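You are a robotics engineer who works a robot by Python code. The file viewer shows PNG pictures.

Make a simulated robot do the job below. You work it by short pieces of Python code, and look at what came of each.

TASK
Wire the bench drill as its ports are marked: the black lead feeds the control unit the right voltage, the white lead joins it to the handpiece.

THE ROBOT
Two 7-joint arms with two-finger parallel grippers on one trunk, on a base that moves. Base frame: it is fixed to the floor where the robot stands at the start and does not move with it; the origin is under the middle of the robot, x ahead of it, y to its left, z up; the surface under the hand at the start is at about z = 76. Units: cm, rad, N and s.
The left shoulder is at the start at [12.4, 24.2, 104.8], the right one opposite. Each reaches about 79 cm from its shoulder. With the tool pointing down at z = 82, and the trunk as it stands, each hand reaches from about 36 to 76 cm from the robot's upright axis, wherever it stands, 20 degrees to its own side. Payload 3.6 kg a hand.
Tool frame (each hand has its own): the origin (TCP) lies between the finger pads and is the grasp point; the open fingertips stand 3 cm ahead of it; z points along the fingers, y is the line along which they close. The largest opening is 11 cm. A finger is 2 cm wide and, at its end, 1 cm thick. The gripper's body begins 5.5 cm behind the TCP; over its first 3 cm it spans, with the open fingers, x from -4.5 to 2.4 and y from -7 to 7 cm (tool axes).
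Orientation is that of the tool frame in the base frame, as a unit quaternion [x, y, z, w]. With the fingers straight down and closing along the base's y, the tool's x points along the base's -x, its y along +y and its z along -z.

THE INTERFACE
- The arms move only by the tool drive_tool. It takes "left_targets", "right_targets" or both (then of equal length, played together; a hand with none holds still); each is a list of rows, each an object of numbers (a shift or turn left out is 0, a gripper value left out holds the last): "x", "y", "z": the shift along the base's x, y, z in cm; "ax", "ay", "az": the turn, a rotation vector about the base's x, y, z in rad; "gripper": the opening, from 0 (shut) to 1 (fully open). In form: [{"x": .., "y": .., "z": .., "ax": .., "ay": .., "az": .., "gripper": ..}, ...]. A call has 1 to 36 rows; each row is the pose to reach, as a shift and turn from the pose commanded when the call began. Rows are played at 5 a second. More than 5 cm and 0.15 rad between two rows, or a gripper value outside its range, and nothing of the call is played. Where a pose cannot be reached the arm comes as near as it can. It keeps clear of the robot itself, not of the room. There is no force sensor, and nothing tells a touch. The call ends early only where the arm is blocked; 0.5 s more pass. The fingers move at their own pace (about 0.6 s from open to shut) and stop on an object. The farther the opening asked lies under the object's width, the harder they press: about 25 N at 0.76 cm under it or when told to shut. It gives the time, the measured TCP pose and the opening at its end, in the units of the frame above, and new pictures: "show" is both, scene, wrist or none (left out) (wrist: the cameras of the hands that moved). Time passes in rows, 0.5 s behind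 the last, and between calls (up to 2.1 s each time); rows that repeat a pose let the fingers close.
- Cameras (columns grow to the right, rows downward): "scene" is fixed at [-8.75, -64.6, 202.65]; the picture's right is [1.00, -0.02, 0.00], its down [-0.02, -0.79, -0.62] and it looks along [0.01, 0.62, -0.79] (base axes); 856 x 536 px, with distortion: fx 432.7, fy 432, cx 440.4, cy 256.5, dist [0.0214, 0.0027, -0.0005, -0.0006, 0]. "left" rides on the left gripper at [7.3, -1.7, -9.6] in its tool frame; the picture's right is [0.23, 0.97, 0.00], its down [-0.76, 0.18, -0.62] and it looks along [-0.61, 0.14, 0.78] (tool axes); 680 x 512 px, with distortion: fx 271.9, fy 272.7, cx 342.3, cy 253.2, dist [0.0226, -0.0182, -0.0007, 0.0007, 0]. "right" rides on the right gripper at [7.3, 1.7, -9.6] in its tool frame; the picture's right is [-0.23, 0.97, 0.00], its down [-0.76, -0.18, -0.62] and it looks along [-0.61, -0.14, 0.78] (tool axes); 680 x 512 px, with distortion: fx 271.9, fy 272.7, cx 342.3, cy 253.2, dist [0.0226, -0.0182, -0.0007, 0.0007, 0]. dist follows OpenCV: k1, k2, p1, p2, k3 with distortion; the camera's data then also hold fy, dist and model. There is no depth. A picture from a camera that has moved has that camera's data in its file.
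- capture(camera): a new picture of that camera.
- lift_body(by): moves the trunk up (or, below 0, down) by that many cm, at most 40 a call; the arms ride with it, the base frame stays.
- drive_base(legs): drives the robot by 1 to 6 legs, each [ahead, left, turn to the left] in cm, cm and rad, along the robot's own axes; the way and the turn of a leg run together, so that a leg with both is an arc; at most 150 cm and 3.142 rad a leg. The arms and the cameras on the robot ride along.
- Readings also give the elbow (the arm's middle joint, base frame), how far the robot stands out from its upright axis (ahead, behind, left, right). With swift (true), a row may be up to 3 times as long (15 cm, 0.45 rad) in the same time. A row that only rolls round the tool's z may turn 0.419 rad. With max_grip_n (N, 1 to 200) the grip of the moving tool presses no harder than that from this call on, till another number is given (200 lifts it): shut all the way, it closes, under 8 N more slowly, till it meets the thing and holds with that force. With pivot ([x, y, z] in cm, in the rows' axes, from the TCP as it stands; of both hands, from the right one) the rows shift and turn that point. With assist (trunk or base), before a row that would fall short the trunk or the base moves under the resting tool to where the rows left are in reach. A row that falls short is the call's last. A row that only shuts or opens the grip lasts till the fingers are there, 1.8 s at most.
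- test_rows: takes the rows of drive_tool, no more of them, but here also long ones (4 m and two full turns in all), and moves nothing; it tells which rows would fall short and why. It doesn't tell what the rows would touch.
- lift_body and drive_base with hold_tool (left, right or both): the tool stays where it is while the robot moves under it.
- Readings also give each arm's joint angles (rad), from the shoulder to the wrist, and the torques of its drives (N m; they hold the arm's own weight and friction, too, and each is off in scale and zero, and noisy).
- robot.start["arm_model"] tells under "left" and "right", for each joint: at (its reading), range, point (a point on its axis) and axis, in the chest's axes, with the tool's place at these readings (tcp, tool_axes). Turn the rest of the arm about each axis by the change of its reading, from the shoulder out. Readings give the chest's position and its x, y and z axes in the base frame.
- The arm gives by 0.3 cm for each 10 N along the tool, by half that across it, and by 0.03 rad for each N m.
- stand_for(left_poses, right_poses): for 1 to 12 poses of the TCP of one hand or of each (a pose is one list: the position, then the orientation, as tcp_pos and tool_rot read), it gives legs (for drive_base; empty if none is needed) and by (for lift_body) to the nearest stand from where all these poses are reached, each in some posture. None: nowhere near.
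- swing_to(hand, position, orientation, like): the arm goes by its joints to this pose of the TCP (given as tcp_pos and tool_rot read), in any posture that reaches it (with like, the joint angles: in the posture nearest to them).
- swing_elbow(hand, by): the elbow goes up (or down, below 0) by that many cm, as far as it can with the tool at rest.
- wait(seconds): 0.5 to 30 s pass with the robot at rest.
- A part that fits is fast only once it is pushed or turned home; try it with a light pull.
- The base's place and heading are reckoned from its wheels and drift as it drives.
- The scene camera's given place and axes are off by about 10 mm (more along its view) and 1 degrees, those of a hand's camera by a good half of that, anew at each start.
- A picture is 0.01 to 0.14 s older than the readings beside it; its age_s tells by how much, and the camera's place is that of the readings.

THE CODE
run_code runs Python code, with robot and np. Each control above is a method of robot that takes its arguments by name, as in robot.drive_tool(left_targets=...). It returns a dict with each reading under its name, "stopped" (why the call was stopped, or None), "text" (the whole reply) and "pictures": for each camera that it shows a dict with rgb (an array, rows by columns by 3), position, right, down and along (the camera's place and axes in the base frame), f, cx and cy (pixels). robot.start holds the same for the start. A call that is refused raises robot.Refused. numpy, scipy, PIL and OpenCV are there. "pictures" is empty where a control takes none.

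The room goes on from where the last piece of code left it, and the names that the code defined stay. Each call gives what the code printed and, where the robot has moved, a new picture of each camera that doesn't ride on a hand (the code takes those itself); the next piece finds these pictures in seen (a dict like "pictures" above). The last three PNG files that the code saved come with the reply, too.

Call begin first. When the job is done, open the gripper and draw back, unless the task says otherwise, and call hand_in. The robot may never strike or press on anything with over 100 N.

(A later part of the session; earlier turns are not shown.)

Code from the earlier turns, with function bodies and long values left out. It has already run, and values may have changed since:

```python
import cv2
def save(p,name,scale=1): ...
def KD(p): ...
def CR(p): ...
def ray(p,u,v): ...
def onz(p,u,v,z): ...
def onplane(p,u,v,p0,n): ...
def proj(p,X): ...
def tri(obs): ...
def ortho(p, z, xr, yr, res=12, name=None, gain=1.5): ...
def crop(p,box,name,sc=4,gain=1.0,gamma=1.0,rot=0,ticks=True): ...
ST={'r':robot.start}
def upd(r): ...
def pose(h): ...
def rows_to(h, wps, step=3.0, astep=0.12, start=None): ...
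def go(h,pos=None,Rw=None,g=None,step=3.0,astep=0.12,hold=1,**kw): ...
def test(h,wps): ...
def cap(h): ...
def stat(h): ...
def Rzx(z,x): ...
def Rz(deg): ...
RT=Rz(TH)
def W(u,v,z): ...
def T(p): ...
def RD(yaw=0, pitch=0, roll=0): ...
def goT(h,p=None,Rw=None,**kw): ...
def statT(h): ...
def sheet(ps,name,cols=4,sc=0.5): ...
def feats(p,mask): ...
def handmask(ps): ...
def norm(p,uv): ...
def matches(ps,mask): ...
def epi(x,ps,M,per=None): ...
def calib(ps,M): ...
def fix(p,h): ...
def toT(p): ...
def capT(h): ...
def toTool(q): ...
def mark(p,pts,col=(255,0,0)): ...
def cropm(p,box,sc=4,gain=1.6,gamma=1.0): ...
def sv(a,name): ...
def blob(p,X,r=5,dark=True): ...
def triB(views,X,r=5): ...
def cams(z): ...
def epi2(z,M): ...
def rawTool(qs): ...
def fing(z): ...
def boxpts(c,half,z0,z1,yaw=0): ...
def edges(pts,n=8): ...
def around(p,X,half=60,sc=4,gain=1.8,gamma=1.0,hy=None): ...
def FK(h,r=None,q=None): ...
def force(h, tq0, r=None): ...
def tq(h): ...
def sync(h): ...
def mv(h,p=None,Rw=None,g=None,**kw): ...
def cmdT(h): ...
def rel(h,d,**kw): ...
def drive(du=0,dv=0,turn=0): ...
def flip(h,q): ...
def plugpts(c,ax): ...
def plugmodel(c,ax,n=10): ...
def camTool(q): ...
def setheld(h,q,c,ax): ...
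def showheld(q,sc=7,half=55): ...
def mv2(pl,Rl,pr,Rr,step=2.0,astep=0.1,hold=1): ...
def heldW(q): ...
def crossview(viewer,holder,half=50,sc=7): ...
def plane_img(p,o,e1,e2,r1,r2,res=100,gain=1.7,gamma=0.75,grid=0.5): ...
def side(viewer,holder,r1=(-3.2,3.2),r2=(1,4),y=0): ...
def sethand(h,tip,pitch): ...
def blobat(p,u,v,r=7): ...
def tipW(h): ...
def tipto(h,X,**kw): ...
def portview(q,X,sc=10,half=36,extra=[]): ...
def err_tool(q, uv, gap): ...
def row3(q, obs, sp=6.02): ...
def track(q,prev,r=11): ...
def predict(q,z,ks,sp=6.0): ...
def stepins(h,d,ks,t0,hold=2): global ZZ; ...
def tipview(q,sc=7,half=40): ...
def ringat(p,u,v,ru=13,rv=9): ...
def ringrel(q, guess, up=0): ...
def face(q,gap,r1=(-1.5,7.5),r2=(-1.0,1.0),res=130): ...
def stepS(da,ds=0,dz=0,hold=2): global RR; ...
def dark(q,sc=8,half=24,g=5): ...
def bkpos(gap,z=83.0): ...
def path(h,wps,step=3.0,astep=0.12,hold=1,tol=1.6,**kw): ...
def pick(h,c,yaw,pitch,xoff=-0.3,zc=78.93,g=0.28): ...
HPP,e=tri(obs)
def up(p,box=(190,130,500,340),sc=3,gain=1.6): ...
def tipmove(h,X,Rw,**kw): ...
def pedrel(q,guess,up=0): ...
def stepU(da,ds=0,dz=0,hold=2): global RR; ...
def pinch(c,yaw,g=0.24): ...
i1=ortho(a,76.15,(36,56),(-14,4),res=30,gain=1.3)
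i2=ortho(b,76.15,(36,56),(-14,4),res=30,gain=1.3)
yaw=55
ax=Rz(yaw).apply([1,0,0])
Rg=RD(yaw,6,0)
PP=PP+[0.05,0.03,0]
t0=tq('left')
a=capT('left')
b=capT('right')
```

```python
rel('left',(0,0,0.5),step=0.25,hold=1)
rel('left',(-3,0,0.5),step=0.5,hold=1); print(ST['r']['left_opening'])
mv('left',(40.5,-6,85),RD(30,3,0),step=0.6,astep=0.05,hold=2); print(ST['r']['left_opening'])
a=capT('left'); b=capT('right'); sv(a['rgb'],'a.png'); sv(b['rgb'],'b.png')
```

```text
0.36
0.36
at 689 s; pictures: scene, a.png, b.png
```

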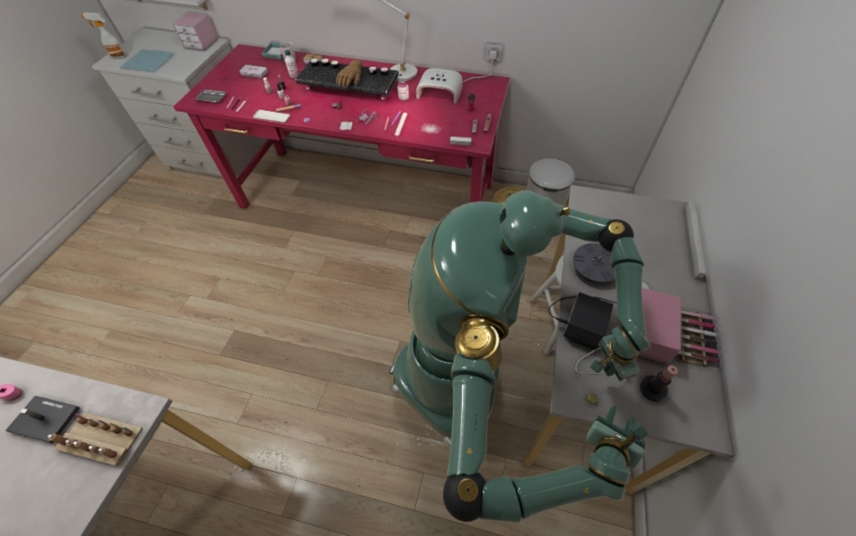

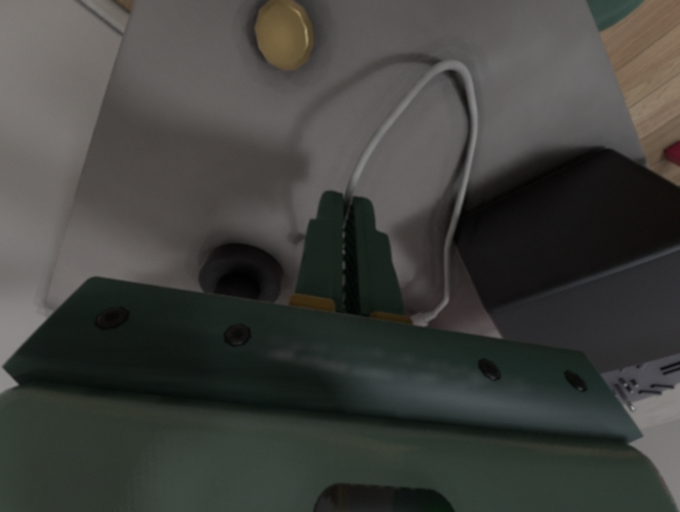

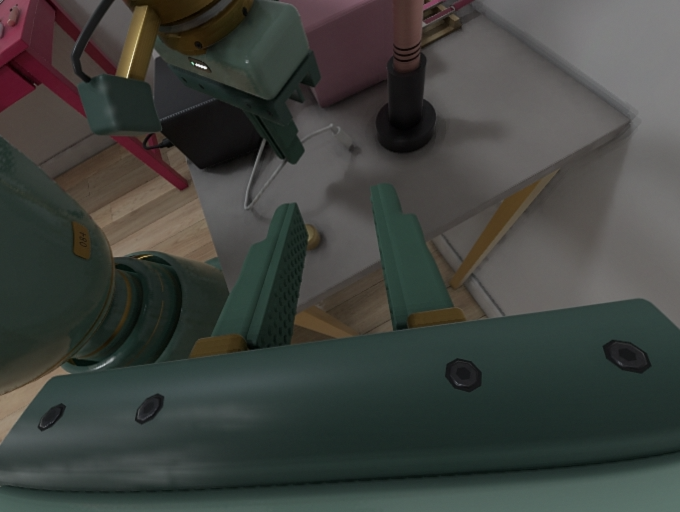

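```python
mv('left',(39,-6,94),RD(0,0,0),step=0.8,astep=0.05,hold=3); print(ST['r']['left_opening'])
mv('right',(41,-22,89),RD(-105,-70,0),step=1.5,hold=4)
statT('left'); statT('right')
b=capT('right'); sv(b['rgb'],'b.png'); sv(up(b['rgb'][0:200,220:460],4),'a.png')
```

```text
0.36
left pT [38.97  -6.035 93.84 ] x [-1.    -0.002 -0.003] y [-0.002  1.     0.004] z [ 0.003  0.005 -1.   ] open 0.36 
  q [2.22, -0.141, -1.714, 1.36, -1.738, 1.77, -2.222] tq [15.05, 2.79, 6.34, -2.42, 0.08, -0.1, 0.0] elbT [ 32.988  22.12  114.96 ]
right pT [ 41.015 -22.051  89.02 ] x [0.089 0.33  0.94 ] y [ 0.965 -0.264  0.001] z [ 0.248  0.906 -0.342] open 3.31 
  q [1.881, 1.443, -1.885, 1.916, -0.559, 0.911, -1.868] tq [9.45, -0.47, 6.47, 0.6, 0.56, 0.23, 0.06] elbT [ 10.435 -49.19  103.79 ]
Traceback (most recent call last):
  File "code111", line 4, in <module>
    b=capT('right'); sv(b['rgb'],'b.png'); sv(up(b['rgb'][0:200,220:460],4),'a.png')
                                              ~~^^^^^^^^^^^^^^^^^^^^^^^^^^^
  File "code86", line 5, in up
    def up(p,box=(190,130,500,340),sc=3,gain=1.6): return np.ascontiguousarray(np.clip(cv2.resize(p['rgb'][box[1]:box[3],box[0]:box[2]],None,fx=sc,fy=sc,interpolation=cv2.INTER_CUBIC)*gain,0,255).astype(np.uint8)[::-1,::-1])
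                                                                                                  ~^^^^^^^
IndexError: only integers, slices (`:`), ellipsis (`...`), numpy.newaxis (`None`) and integer or boolean arrays are valid indices
at 694 s; pictures: scene, b.png
```

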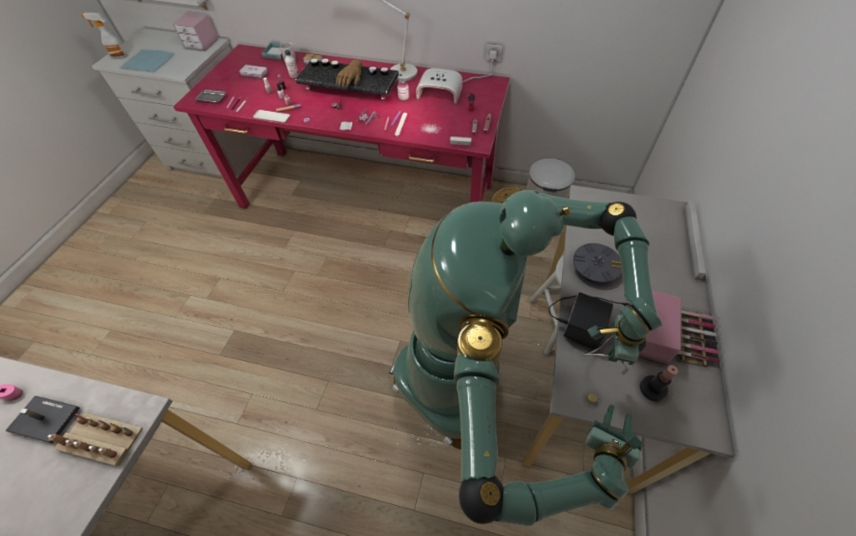

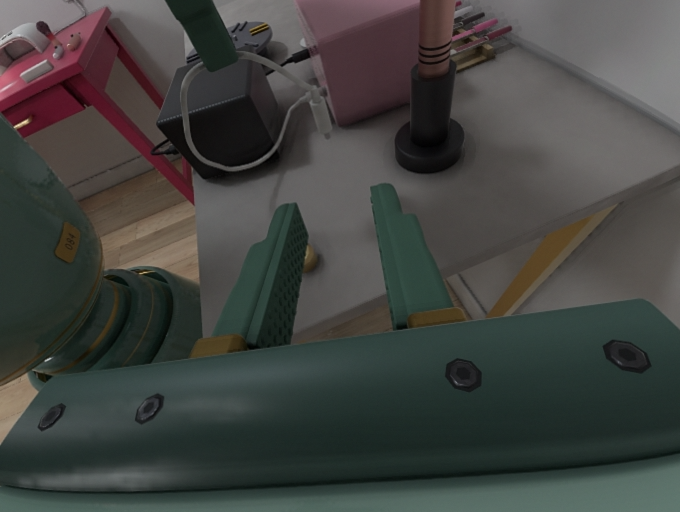

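```python
def zoom(q,c,r=45,sc=6,gain=1.4):
    x0,y0=int(c[0]-r),int(c[1]-r); im=cv2.warpAffine(q['rgb'],np.array([[sc,0,-x0*sc+(sc-1)/2],[0,sc,-y0*sc+(sc-1)/2]],float),(2*r*sc,2*r*sc),flags=cv2.INTER_CUBIC)
    im=np.clip(im*float(gain),0,255).astype(np.uint8)
    for x in range((x0//10+1)*10,x0+2*r,10):
        c_=int((x-x0+.5)*sc); cv2.line(im,(c_,0),(c_,8),(255,255,0),1); cv2.putText(im,str(x),(c_-12,20),0,0.38,(255,255,0),1)
    for y in range((y0//10+1)*10,y0+2*r,10):
        c_=int((y-y0+.5)*sc); cv2.line(im,(0,c_),(8,c_),(255,255,0),1); cv2.putText(im,str(y),(10,c_+4),0,0.38,(255,255,0),1)
    return im
b1=capT('right')
mv('right',(37,-15,87),RD(-135,-70,0),step=1.5,hold=4); b2=capT('right')
mv('right',(44,-17,86.5),RD(-95,-75,0),step=1.5,hold=4); b3=capT('right')
G=np.array([[45.5,-6,85.5]])
sv(np.hstack([zoom(q,proj(q,G)[0],45,5) for q in (b1,b2,b3)]),'a.png'); sv(b3['rgb'],'b.png')
```

```text
at 702 s; pictures: scene, a.png, b.png
```

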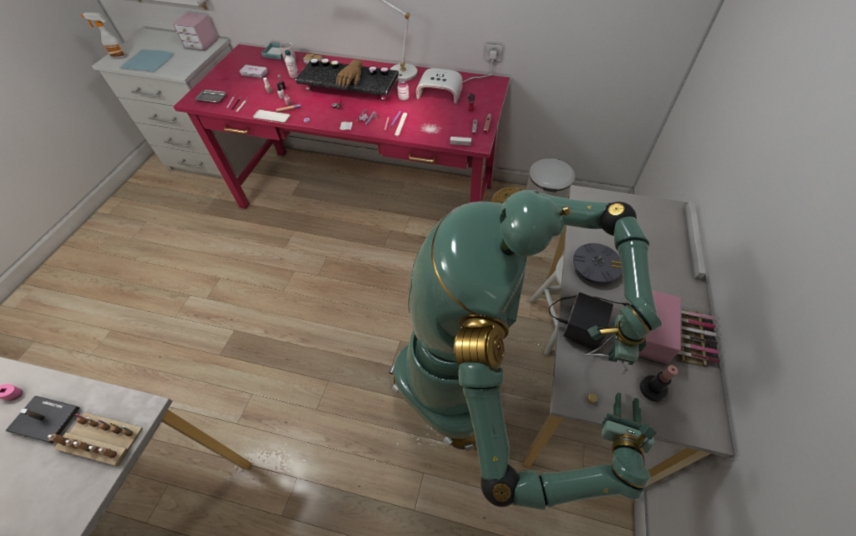

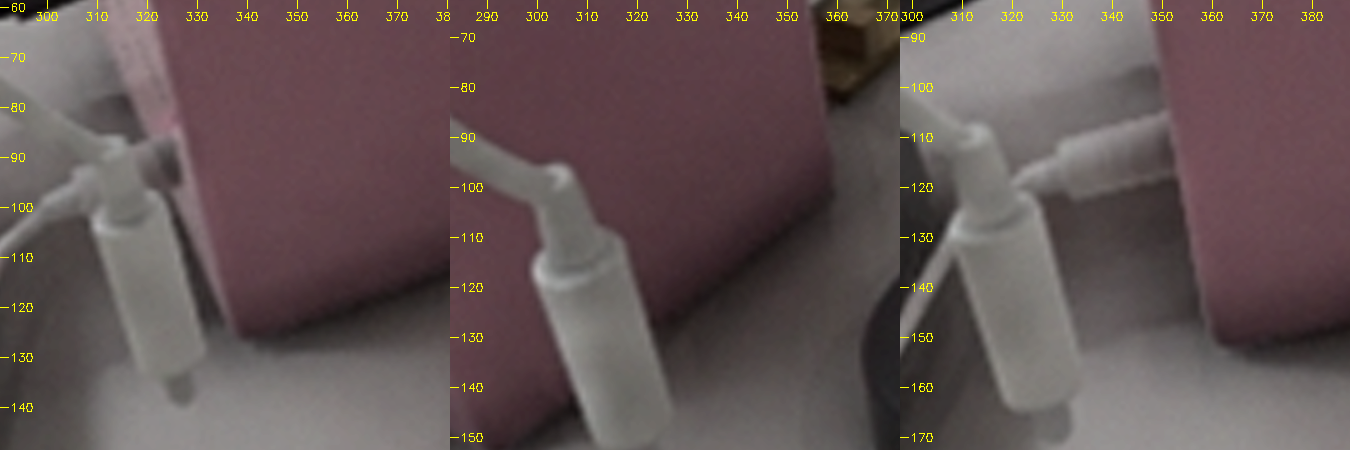

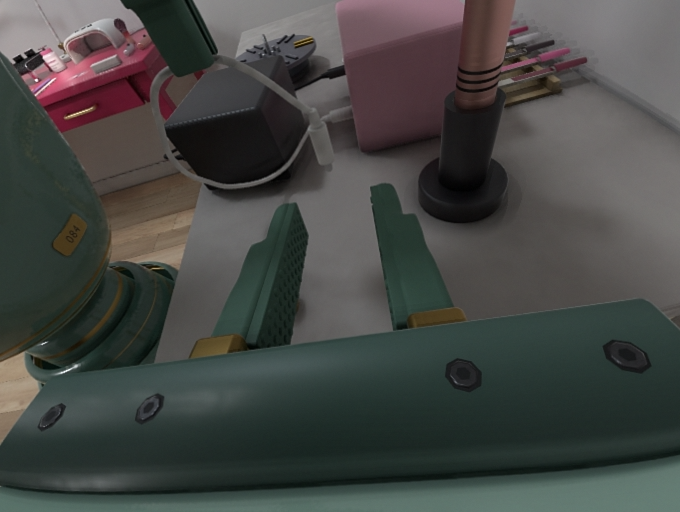

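```python
sv(np.hstack([zoom(q,c,40,6) for q,c in ((b1,(320,115)),(b2,(314,128)),(b3,(320,140)))]),'a.png')
print(tri([(b1,312.5,89),(b2,303.5,98.5),(b3,312,110.5)]))
print(tri([(b1,316,100.5),(b2,308,113.7),(b3,316.5,125.5)]))
print(tri([(b1,324.5,130),(b2,319.5,148),(b3,326,160.5)]))
```

```text
(array([43.914, -5.842, 87.172]), [0.13, 0.06, 0.07])
(array([43.915, -5.789, 86.192]), [0.17, 0.08, 0.09])
(array([43.856, -5.898, 83.618]), [0.18, 0.08, 0.1])
at 702 s; pictures: a.png
```

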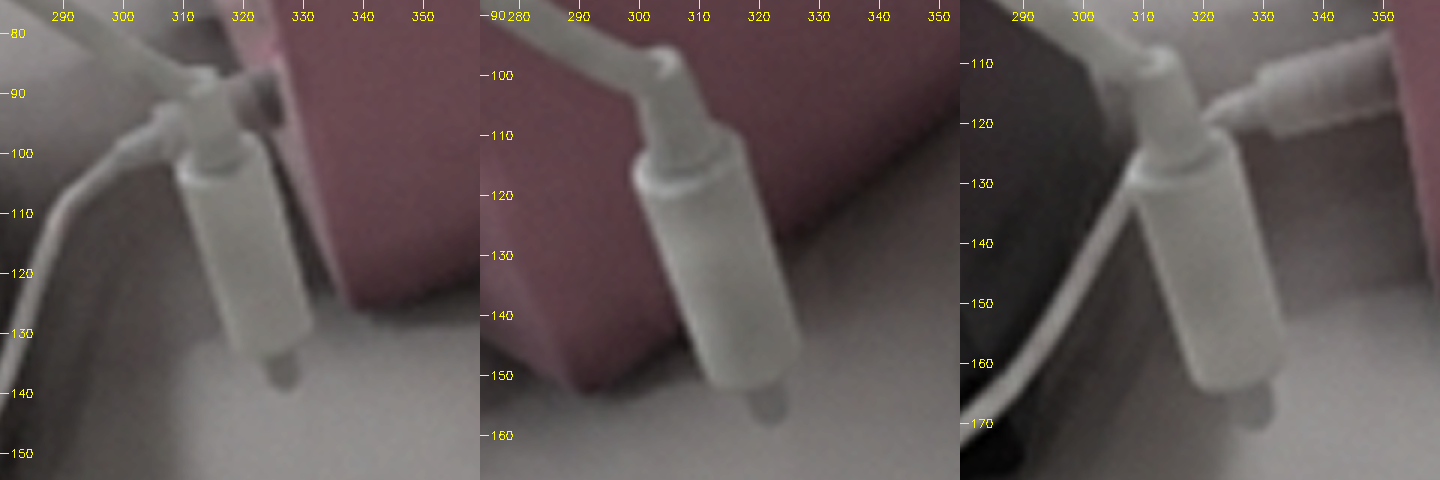

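```python
YC=np.array([43.89,-5.84,84.9]); hd=80; Rg=RD(hd-180,-90,0); fw=Rz(hd).apply([1,0,0])
GP=YC+[0,0,0.45]-1.8*fw
print(test('right',[(W(*(GP-4*fw)),Rg),(W(*GP),Rg),(W(*(GP+[0,0,10])),Rg),(W(*(GP+[10.6,0.5,10])),Rg),(W(*(GP+[10.6,0.5,7])),Rg)]))
mv('right',GP-7*fw,Rg,g=0.28,step=1.2,astep=0.06,hold=2); mv('right',GP-3*fw,step=1.0,hold=4); statT('right')
b4=capT('right'); sv(b4['rgb'],'b.png')
im=zoom(b4,proj(b4,YC[None])[0],60,6); sv(im,'a.png')
print(proj(b4,np.array([[43.914,-5.842,87.172],[43.915,-5.789,86.192],[43.856,-5.898,83.618]])))
```

```text
every row is in reach
right pT [ 43.009 -10.457  85.36 ] x [0. 0. 1.] y [ 0.985 -0.172  0.   ] z [0.172 0.985 0.   ] open 3.09 
  q [0.572, 0.754, -0.387, 1.792, -1.183, 1.145, -1.693] tq [9.71, 6.32, 4.94, 4.14, 0.76, 0.09, 0.01] elbT [ 12.668 -39.429  82.88 ]
[[331.531 162.66 ]
 [336.151 180.918]
 [346.226 224.1  ]]
at 706 s; pictures: scene, b.png, a.png
```

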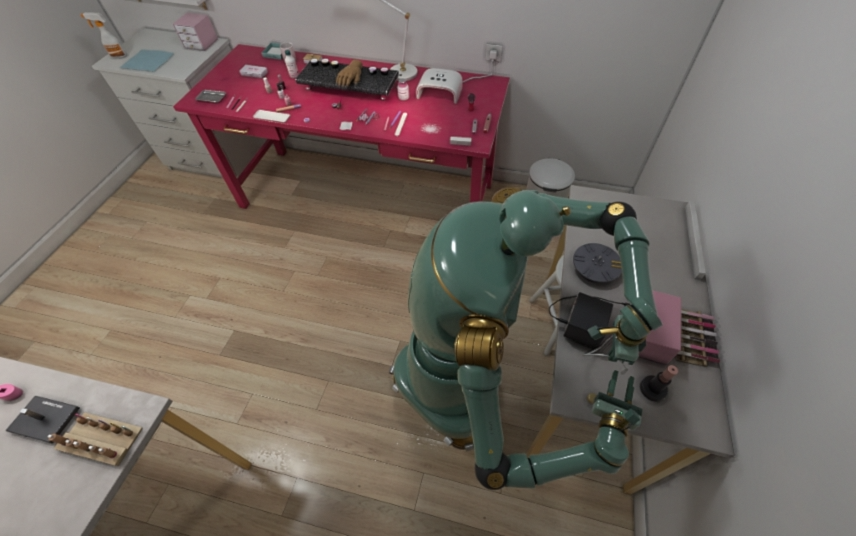

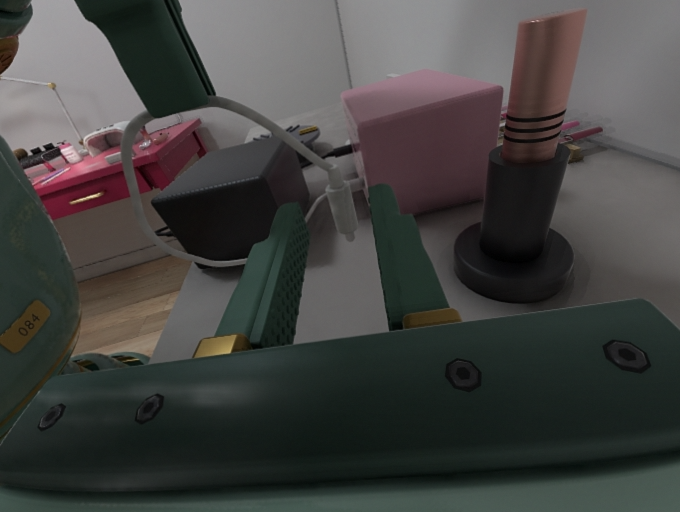

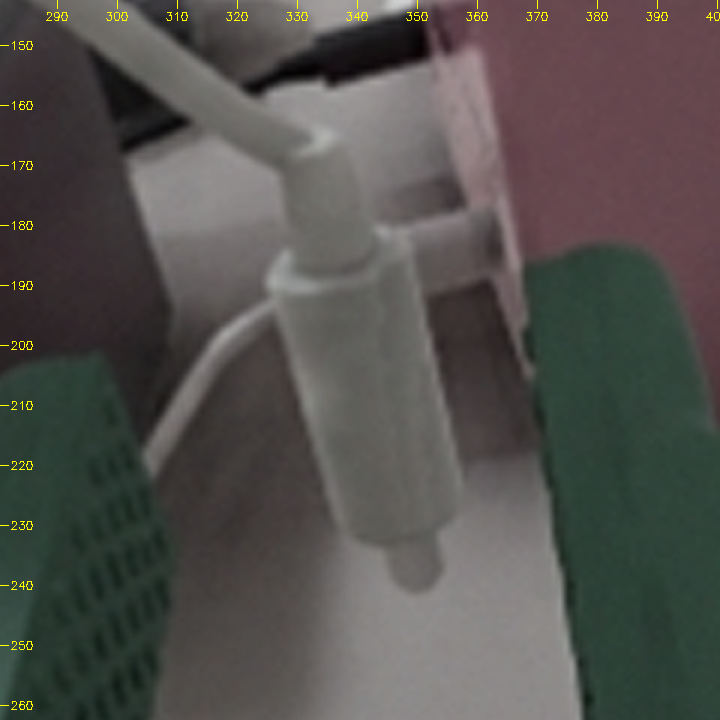

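```python
print(tri([(b2,308,113.7),(b3,316.5,125.5),(b4,337,186)]))
print(tri([(b2,319.5,148),(b3,326,160.5),(b4,347.3,227.5)]))
GP=GP+[0,0,-0.2]
mv('right',GP,step=0.6,hold=4); statT('right')
b5=capT('right'); sv(b5['rgb'],'b.png')
im=zoom(b5,proj(b5,YC[None])[0],60,6); sv(im,'a.png')
print(proj(b5,np.array([[43.914,-5.842,87.172],[43.915,-5.789,86.192],[43.856,-5.898,83.618]])))
```

```text
(array([43.887, -5.798, 86.045]), [0.06, 0.07, 0.11])
(array([43.831, -5.906, 83.482]), [0.04, 0.06, 0.09])
right pT [43.561 -7.585 85.09 ] x [0.001 0.001 1.   ] y [ 0.986 -0.169 -0.001] z [ 0.169  0.986 -0.001] open 3.09 
  q [0.609, 0.7, -0.445, 1.801, -1.23, 1.082, -1.635] tq [10.27, 5.38, 4.7, 4.32, 0.73, 0.04, 0.02] elbT [ 13.78  -37.865  82.34 ]
[[334.296 187.279]
 [339.75  208.021]
 [351.338 256.238]]
at 709 s; pictures: scene, b.png, a.png
```

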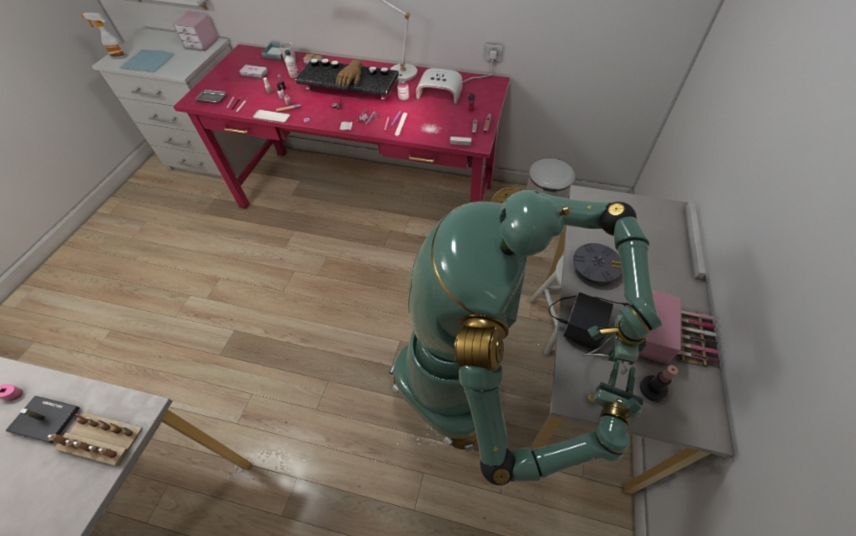

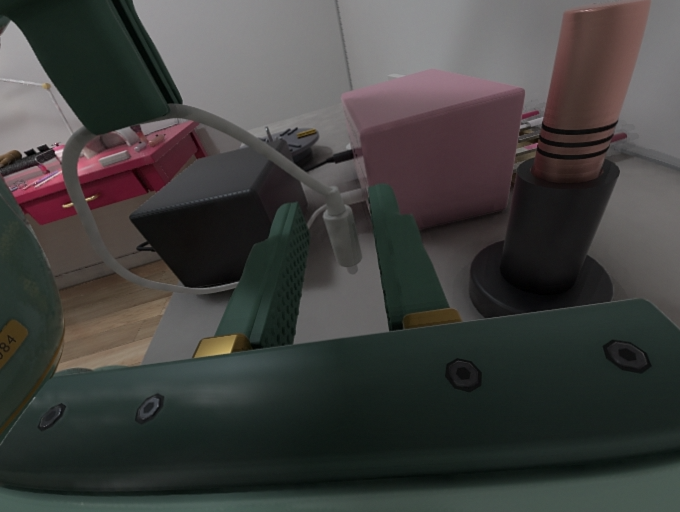

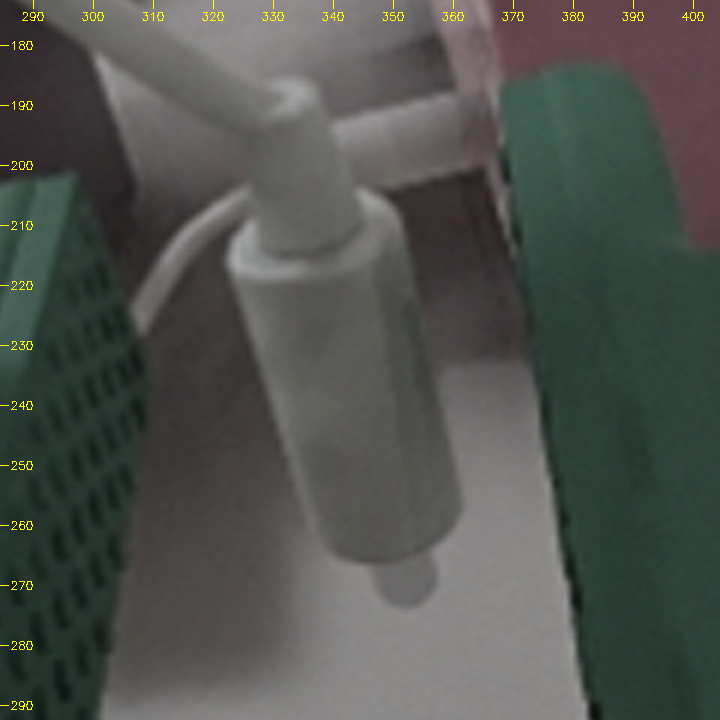

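```python
rel('right',(-0.1,0,0.1),step=0.2,hold=2)
mv('right',g=0.2,hold=2,max_grip_n=200); mv('right',g=0.13,hold=3); mv('right',g=0.09,hold=3); mv('right',g=0,hold=5); statT('right')
b6=capT('right'); sv(b6['rgb'],'b.png'); sv(zoom(b6,(345,235),60,6,1.8),'a.png')
```

```text
right pT [43.384 -7.395 85.32 ] x [0.004 0.    1.   ] y [ 0.984 -0.178 -0.004] z [ 0.178  0.984 -0.001] open 1.11 
  q [0.604, 0.703, -0.442, 1.812, -1.23, 1.072, -1.623] tq [10.53, 4.81, 4.84, 4.43, 0.8, 0.09, 0.02] elbT [ 13.495 -37.809  82.17 ]
at 715 s; pictures: scene, b.png, a.png
```

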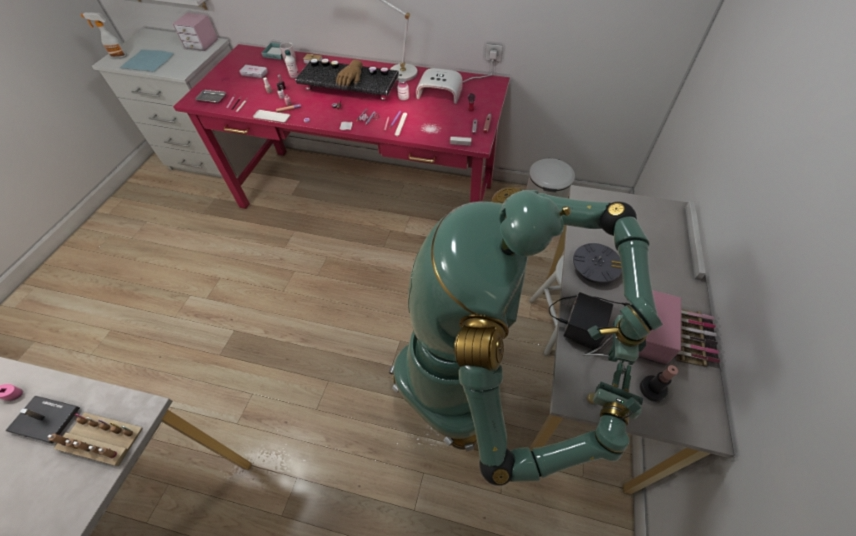

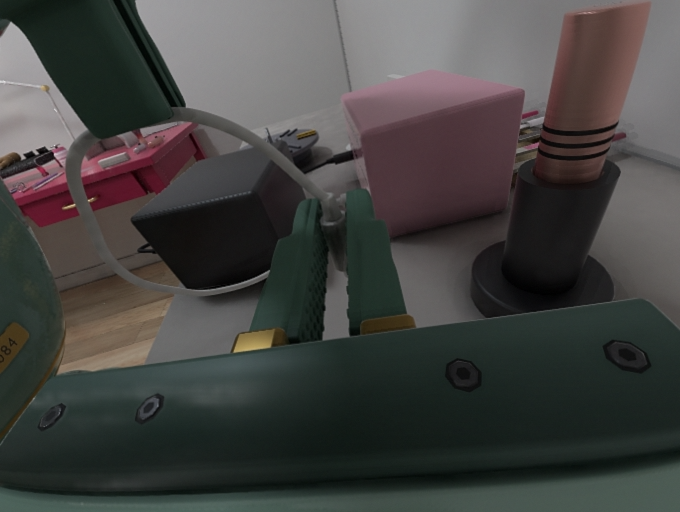

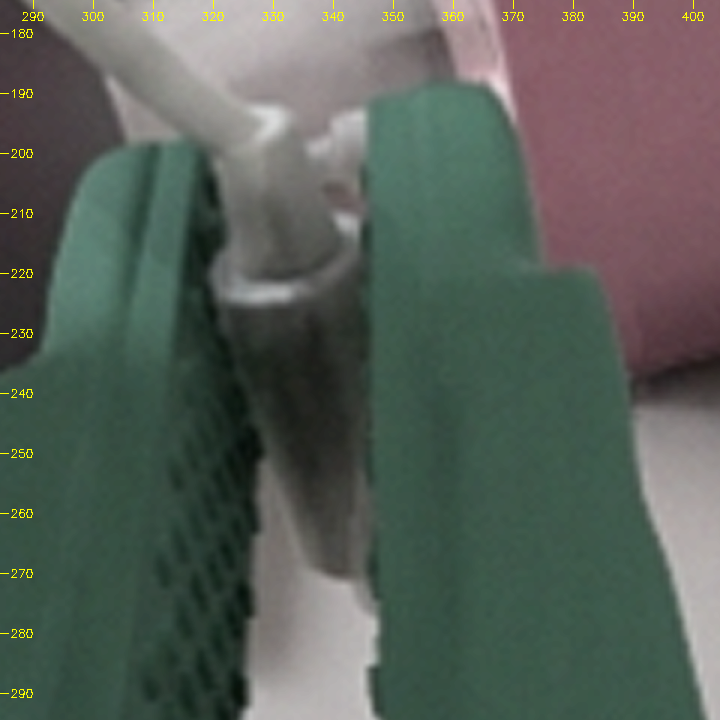

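```python
mv('left',g=0.22,hold=5,max_grip_n=200)
rel('left',(0,0,6),step=1.0,hold=1); rel('left',(-2,8,3),step=2,hold=2)
statT('left'); statT('right')
b7=capT('right'); a=capT('left'); sv(b7['rgb'],'b.png'); sv(a['rgb'],'a.png')
```

```text
left pT [ 36.969   2.002 103.02 ] x [-1.    -0.002 -0.004] y [-0.002  1.     0.003] z [ 0.004  0.003 -1.   ] open 2.45 
  q [2.409, 0.12, -1.635, 1.595, -1.651, 1.906, -2.285] tq [13.94, 2.19, 5.79, -3.61, 0.06, -0.01, -0.05] elbT [ 31.22   30.181 120.67 ]
right pT [43.377 -7.407 85.32 ] x [ 0.004 -0.002  1.   ] y [ 0.984 -0.176 -0.004] z [0.176 0.984 0.001] open 1.11 
  q [0.604, 0.703, -0.442, 1.812, -1.23, 1.072, -1.623] tq [10.55, 5.28, 4.91, 4.52, 0.75, 0.04, 0.04] elbT [ 13.622 -38.043  82.17 ]
at 719 s; pictures: scene, b.png, a.png
```

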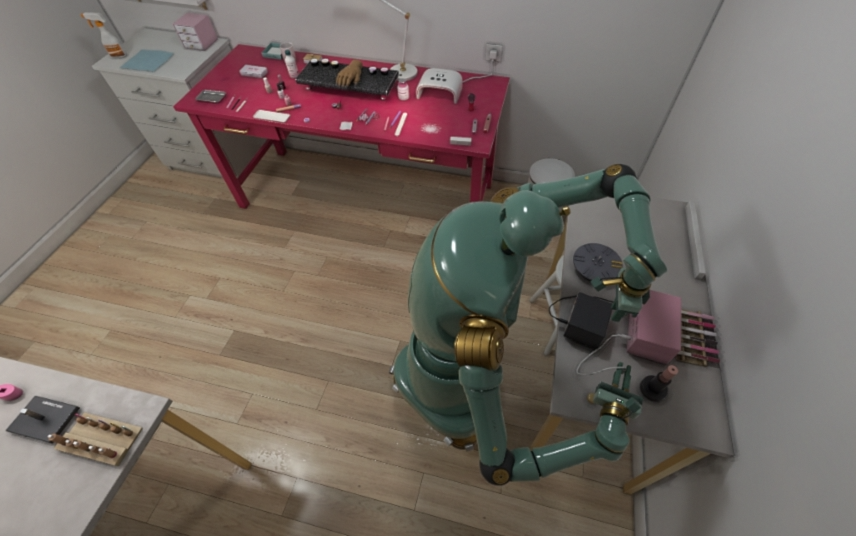

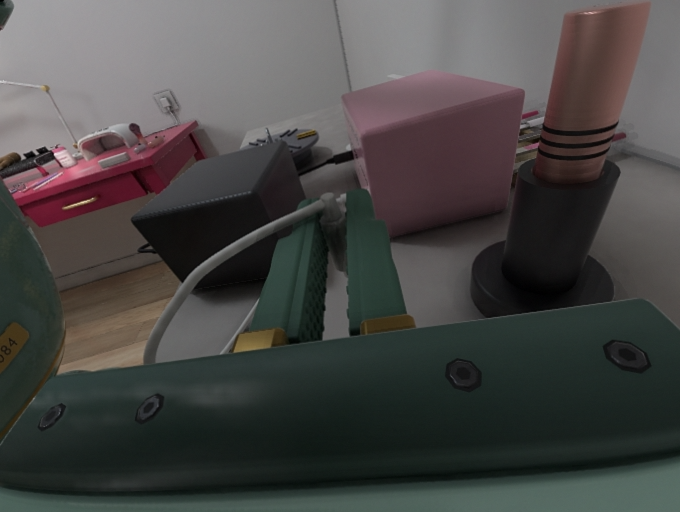

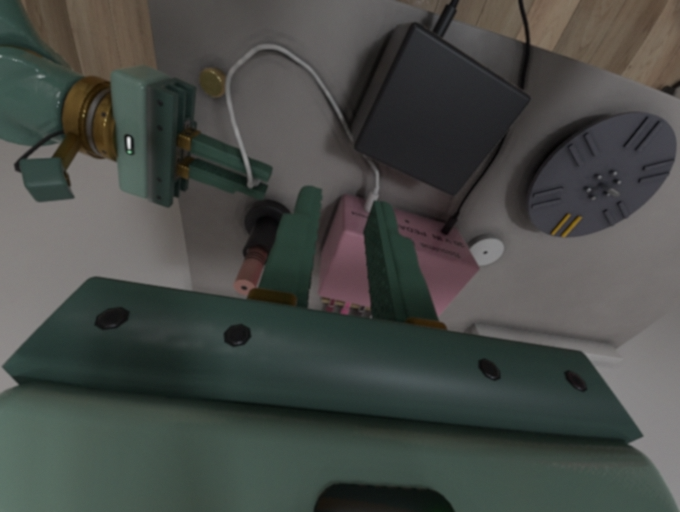

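```python
mv('left',(40,16,104),RD(0,0,0),step=2.5)
t0=tq('right')
mv('right',(43.5,-7.6,91),step=1.0,hold=2); print(force('right',t0),ST['r']['right_opening'])
mv('right',(45,-8,97),step=1.0,hold=3); print(force('right',t0),ST['r']['right_opening']); v1=capT('right')
mv('right',(50.5,-8.5,97),step=1.0,hold=3); print(force('right',t0),ST['r']['right_opening']); v2=capT('right')
statT('right'); sv(v2['rgb'],'b.png')
sv(np.hstack([zoom(q,proj(q,HPP[None])[0],40,6) for q in (v1,v2)]),'a.png'); print([proj(q,HPP[None])[0] for q in (v1,v2)])
```

```text
[ 1.096 -0.351  0.062] 1.11
[ 1.709 -1.266  0.861] 1.11
[2.528 1.042 2.324] 1.11
right pT [50.34  -8.341 97.14 ] x [ 0.003 -0.001  1.   ] y [ 0.984 -0.177 -0.003] z [0.177 0.984 0.   ] open 1.11 
  q [0.997, 0.688, -0.492, 1.677, -1.257, 1.143, -1.377] tq [13.81, 4.33, 5.51, 3.48, 0.74, -0.19, 0.03] elbT [ 21.942 -37.583  87.08 ]
[array([507.62 , 261.117]), array([416.936, 284.479])]
at 727 s; pictures: scene, b.png, a.png
```

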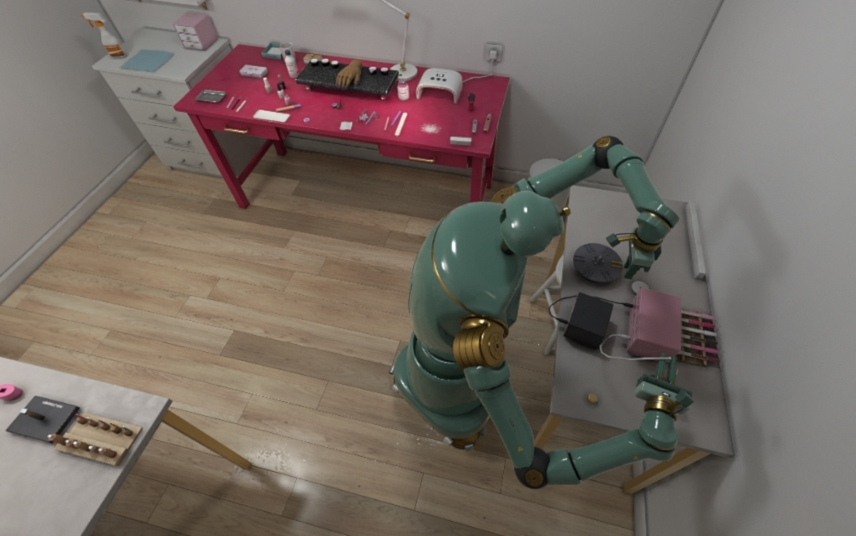

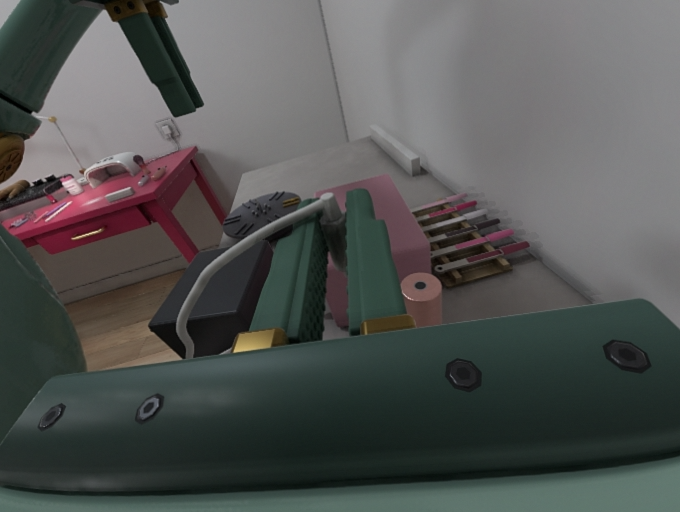

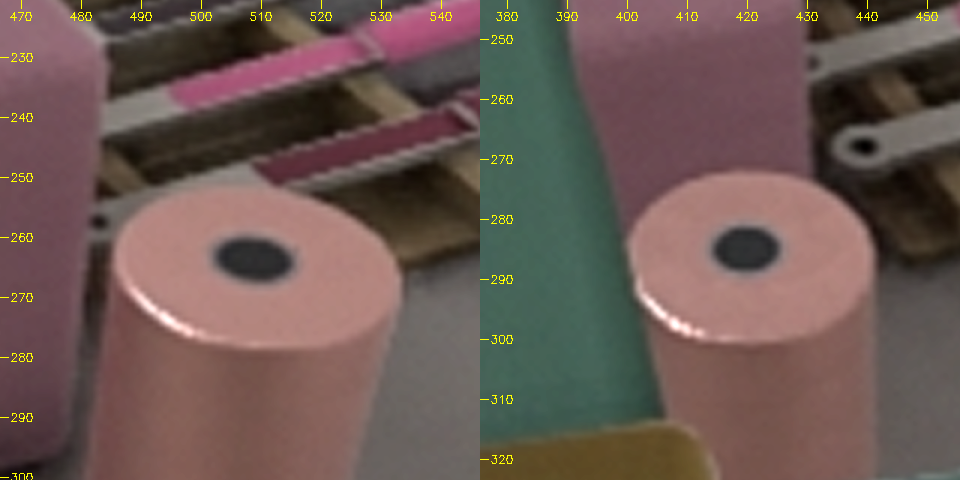

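```python
CL=np.array([7.3,-1.7,-9.6]); RL=np.array([[0.23,0.97,0],[-0.76,0.18,-0.62],[-0.61,0.14,0.78]])
def viewpose(cam,Rw,tg):
    M=(RT.inv()*Rw).as_matrix(); tcp=np.array(cam)-M@CL; d=RL@(M.T@(np.array(tg)-cam)); px=np.array([342+272*d[0]/d[2],253+272*d[1]/d[2]])
    pts=[tcp+M@np.array(x) for x in ((0,0,3),(-4.5,7,-5.5),(-4.5,-7,-5.5),(2.4,7,-5.5),(2.4,-7,-5.5),(0,0,-20))]
    print('tcp',tcp.round(1),'px',px.round(),'dist',round(np.linalg.norm(d),1)); print(np.round(pts,1)); return tcp
tg=HPP+[0,0,1]
for cam,Rw in (((38,-2,96),RD(25,50,0)),((38,-2,96),RD(10,40,25)),((38,-2,96),RD(15,45,30)),((38,-2,96),RD(30,55,0))):
    p=viewpose(np.array(cam,float),Rw,tg); print(test('left',[(W(*(p+[0,4,5])),Rw),(W(*p),Rw)]))
```

```text
tcp [48.2  4.6 95.4] px [ 97. 123.] dist 17.4
[[ 50.3   5.6  93.5]
 [ 44.   10.4 102.4]
 [ 50.   -2.3 102.4]
 [ 40.    8.5  97.1]
 [ 45.9  -4.1  97.1]
 [ 34.3  -1.8 108.3]]
every row is in reach
tcp [49.1  2.7 94.3] px [158. 259.] dist 17.4
[[ 50.9   4.   92.2]
 [ 48.5   5.9 103.7]
 [ 50.7  -6.6  97.8]
 [ 42.9   6.9  99.7]
 [ 45.1  -5.6  93.8]
 [ 37.6  -5.9 108.2]]
every row is in reach
tcp [49.   3.3 95.4] px [125. 252.] dist 17.4
[[ 50.7   4.9  93.6]
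 [ 47.6   5.6 105.1]
 [ 50.8  -6.2  98.1]
 [ 42.3   6.7 100.8]
 [ 45.4  -5.1  93.8]
 [ 37.1  -7.2 107.7]]
every row is in reach
tcp [47.6  5.5 96.5] px [46. 72.] dist 17.3
[[ 49.7   6.7  94.8]
 [ 42.4  10.6 103.3]
 [ 49.4  -1.5 103.3]
 [ 39.    8.6  97.7]
 [ 46.   -3.5  97.7]
 [ 33.4  -2.7 107.9]]
every row is in reach
at 727 s; pictures: scene
```

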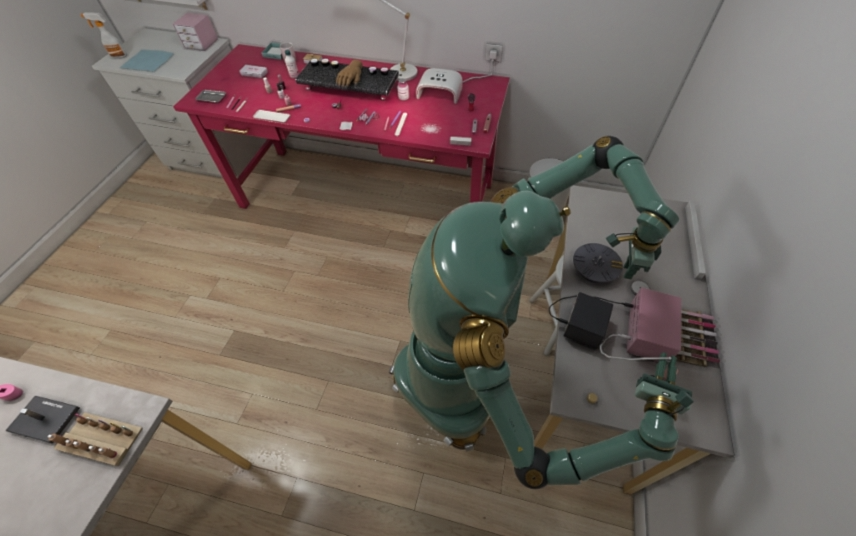

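```python
sethand('right',(-2.65,1.6),0)
mv('right',(50.8,-11,95),step=1.0,hold=3); v3=capT('right')
mv('right',(54.2,-10,96),step=1.0,hold=3); v4=capT('right')
tipto('right',HPP+[0,0,2.5],step=0.8,hold=3); v5=capT('right'); print(force('right',t0))
Rv=RD(18,50,5); p=viewpose(np.array([36,0,99.]),Rv,tg)
path('left',[((44,14,104),RD(10,25,0),0.0),(p,Rv,None)],step=2,hold=3); statT('left')
a=capT('left'); sv(a['rgb'],'a.png'); sv(v5['rgb'],'b.png')
sv(np.hstack([zoom(q,proj(q,HPP[None])[0],40,5) for q in (v3,v4,v5)]),'c.png')
```

```text
tip [54.558 -5.472 93.27 ] [-0.005  0.001 -1.   ]
[3.462 4.029 3.501]
tcp [46.9  5.4 98.6] px [110. 101.] dist 20.6
[[ 49.1   6.3  96.7]
 [ 43.7  11.  106.1]
 [ 48.   -2.2 104.9]
 [ 39.3  10.1 100.9]
 [ 43.6  -3.2  99.7]
 [ 32.7  -0.4 111.4]]
left pT [46.901  5.255 98.41 ] x [-0.632 -0.13  -0.764] y [-0.308  0.947  0.094] z [ 0.711  0.295 -0.638] open 0.0 
  q [2.484, -0.016, -1.955, 1.789, -2.388, 1.881, -1.717] tq [13.98, 4.02, 5.15, -3.62, -0.56, -0.15, -0.02] elbT [ 30.335  26.262 121.76 ]
at 734 s; pictures: scene, a.png, b.png, c.png
```

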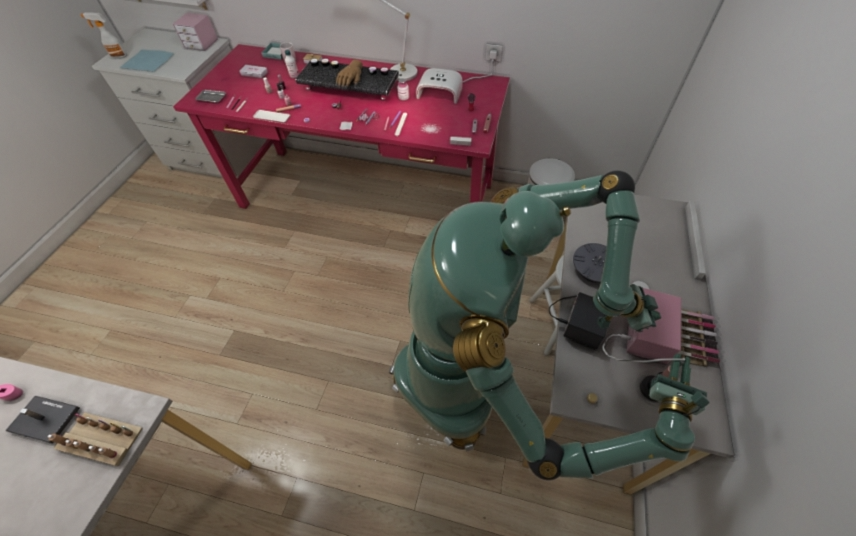

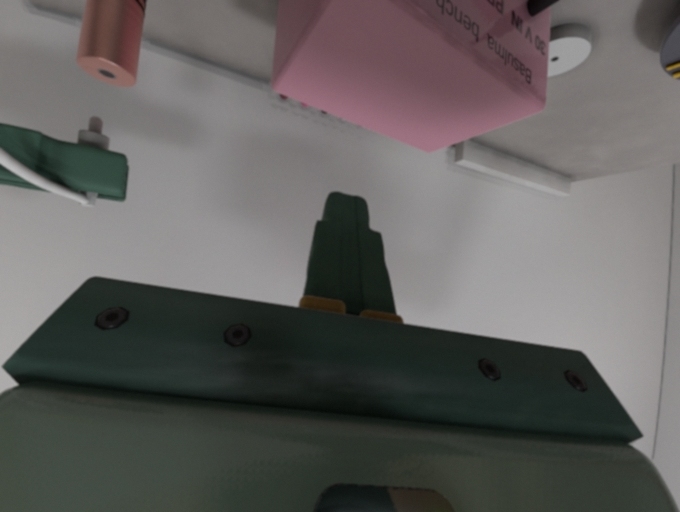

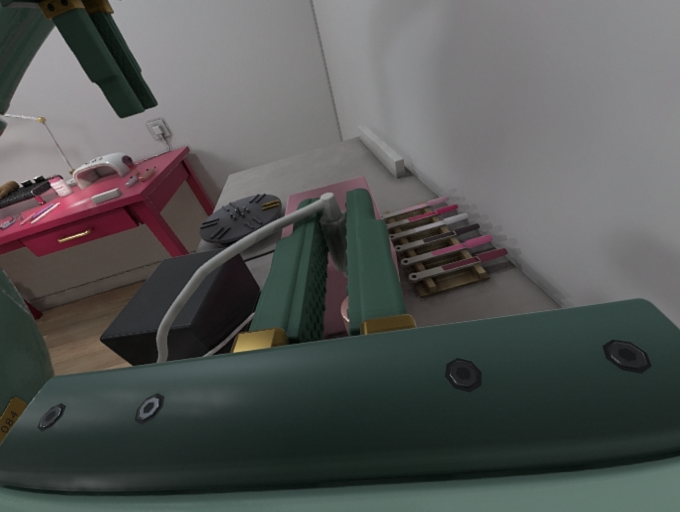

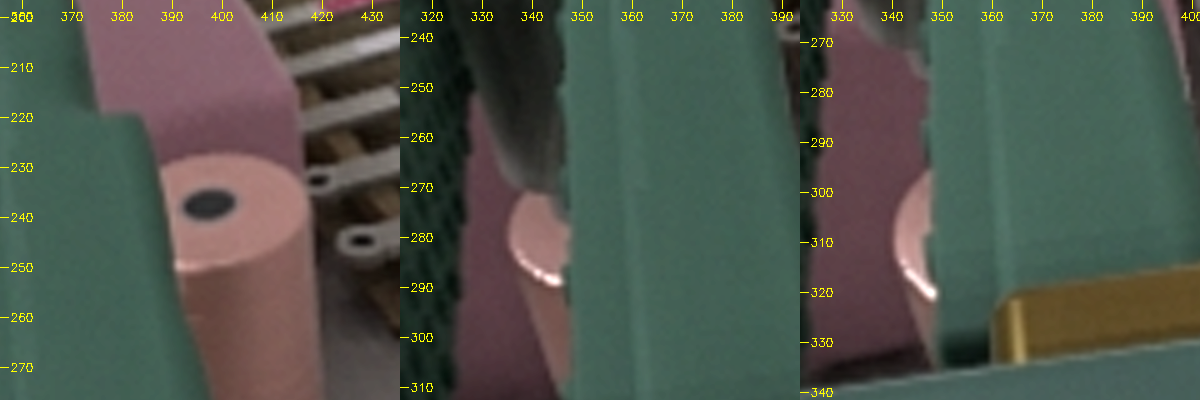

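```python
def vplane(q,C,hr=(-2.5,2.5),zr=(-2,7),res=90,gain=1.5,hdir=None):
    C=np.array(C,float); d=C-np.array(q['position']); d[2]=0; d/=np.linalg.norm(d); e=np.array([d[1],-d[0],0]) if hdir is None else np.array(hdir,float)
    hs=np.arange(hr[0],hr[1],1/res); zs=np.arange(zr[1],zr[0],-1/res); Z,H=np.meshgrid(zs,hs,indexing='ij')
    P=C+H.ravel()[:,None]*e+Z.ravel()[:,None]*np.array([0,0,1.]); uv=proj(q,P).astype(np.float32)
    im=cv2.remap(q['rgb'],uv[:,0].reshape(Z.shape),uv[:,1].reshape(Z.shape),cv2.INTER_CUBIC); im=np.clip(im*float(gain),0,255).astype(np.uint8)
    for h in np.arange(np.ceil(hr[0]*2)/2,hr[1],0.5):
        c=int(round((h-hr[0])*res)); cv2.line(im,(c,0),(c,10),(255,255,0),1)
        if h==int(h): cv2.putText(im,'%g'%h,(c-6,24),0,0.45,(255,255,0),1)
    for z in np.arange(np.ceil(zr[0]*2)/2,zr[1],0.5):
        r=int(round((zr[1]-z)*res)); cv2.line(im,(0,r),(10,r),(255,255,0),1)
        if z==int(z): cv2.putText(im,'%g'%z,(12,r+4),0,0.45,(255,255,0),1)
    c=int(round(-hr[0]*res)); im[::8,c]=(0,255,255); r=int(round(zr[1]*res)); 
    if 0<=r<im.shape[0]: im[r,::8]=(0,255,255)
    print('e',e.round(3),'elev',round(np.degrees(np.arctan2(q['position'][2]-C[2],np.linalg.norm((C-q['position'])[:2]))),1)); return im
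ob=[(q,)+blobat(q,*(proj(q,HPP[None])[0]+[2,1]),r=10) for q in (v1,v2,v3)]; print([o[1:] for o in ob]); print(tri(ob))
oa=(a,)+blobat(a,107,73,r=9); print(oa[1:],proj(a,HPP[None])); print(tri(ob+[oa]))
sv(vplane(a,HPP),'a.png')
```

```text
[(np.float64(508.81319448226014), np.float64(263.8064950916498)), (np.float64(419.83436754601775), np.float64(285.1062698281092)), (np.float64(397.29079867279466), np.float64(237.50472437773317))]
(array([54.594, -5.366, 90.609]), [0.1, 0.07, 0.08])
(np.float64(106.39539799564622), np.float64(73.34375088452487)) [[109.86   78.886]]
(array([54.557, -5.415, 90.591]), [0.05, 0.11, 0.13, 0.16])
e [-0.285 -0.959  0.   ] elev 23.8
at 734 s; pictures: a.png
```

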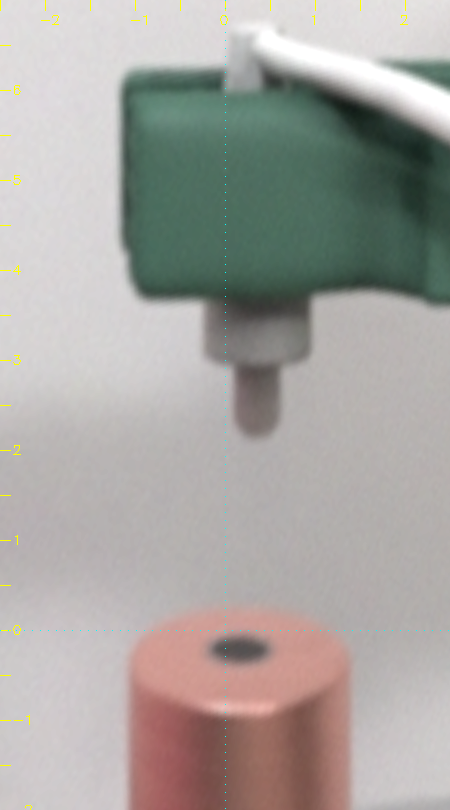

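```python
aA=a; VA=(cmdT('left').copy(),Rv)
for cam,Rw in (((49,11,97.5),RD(-25,50,0)),((49,11,97.5),RD(-25,50,-10)),((50,10.5,97.5),RD(-28,45,-15))):
    p=viewpose(np.array(cam,float),Rw,tg); print(test('left',[(W(*(p+[-3,2,2])),Rw),(W(*p),Rw)]))
```

```text
tcp [60.6  7.4 96.9] px [-0. 46.] dist 18.2
[[ 62.7   6.5  95. ]
 [ 62.4  14.4 103.9]
 [ 56.5   1.7 103.9]
 [ 58.4  16.2  98.6]
 [ 52.5   3.5  98.6]
 [ 46.8  13.9 109.8]]
every row is in reach
tcp [60.6  7.3 96.6] px [47.  3.] dist 18.1
[[ 62.5   6.1  94.7]
 [ 62.8  15.2 102.3]
 [ 57.    2.7 104.7]
 [ 58.4  16.3  97.1]
 [ 52.6   3.8  99.5]
 [ 47.6  15.8 109.3]]
every row is in reach
tcp [61.1  6.  95.5] px [89. 24.] dist 17.4
[[ 62.7   4.5  93.4]
 [ 64.5  13.9 100.5]
 [ 58.2   1.9 104.1]
 [ 59.6  15.1  95.8]
 [ 53.3   3.1  99.4]
 [ 50.4  15.8 109.1]]
every row is in reach
at 734 s; pictures: scene
```

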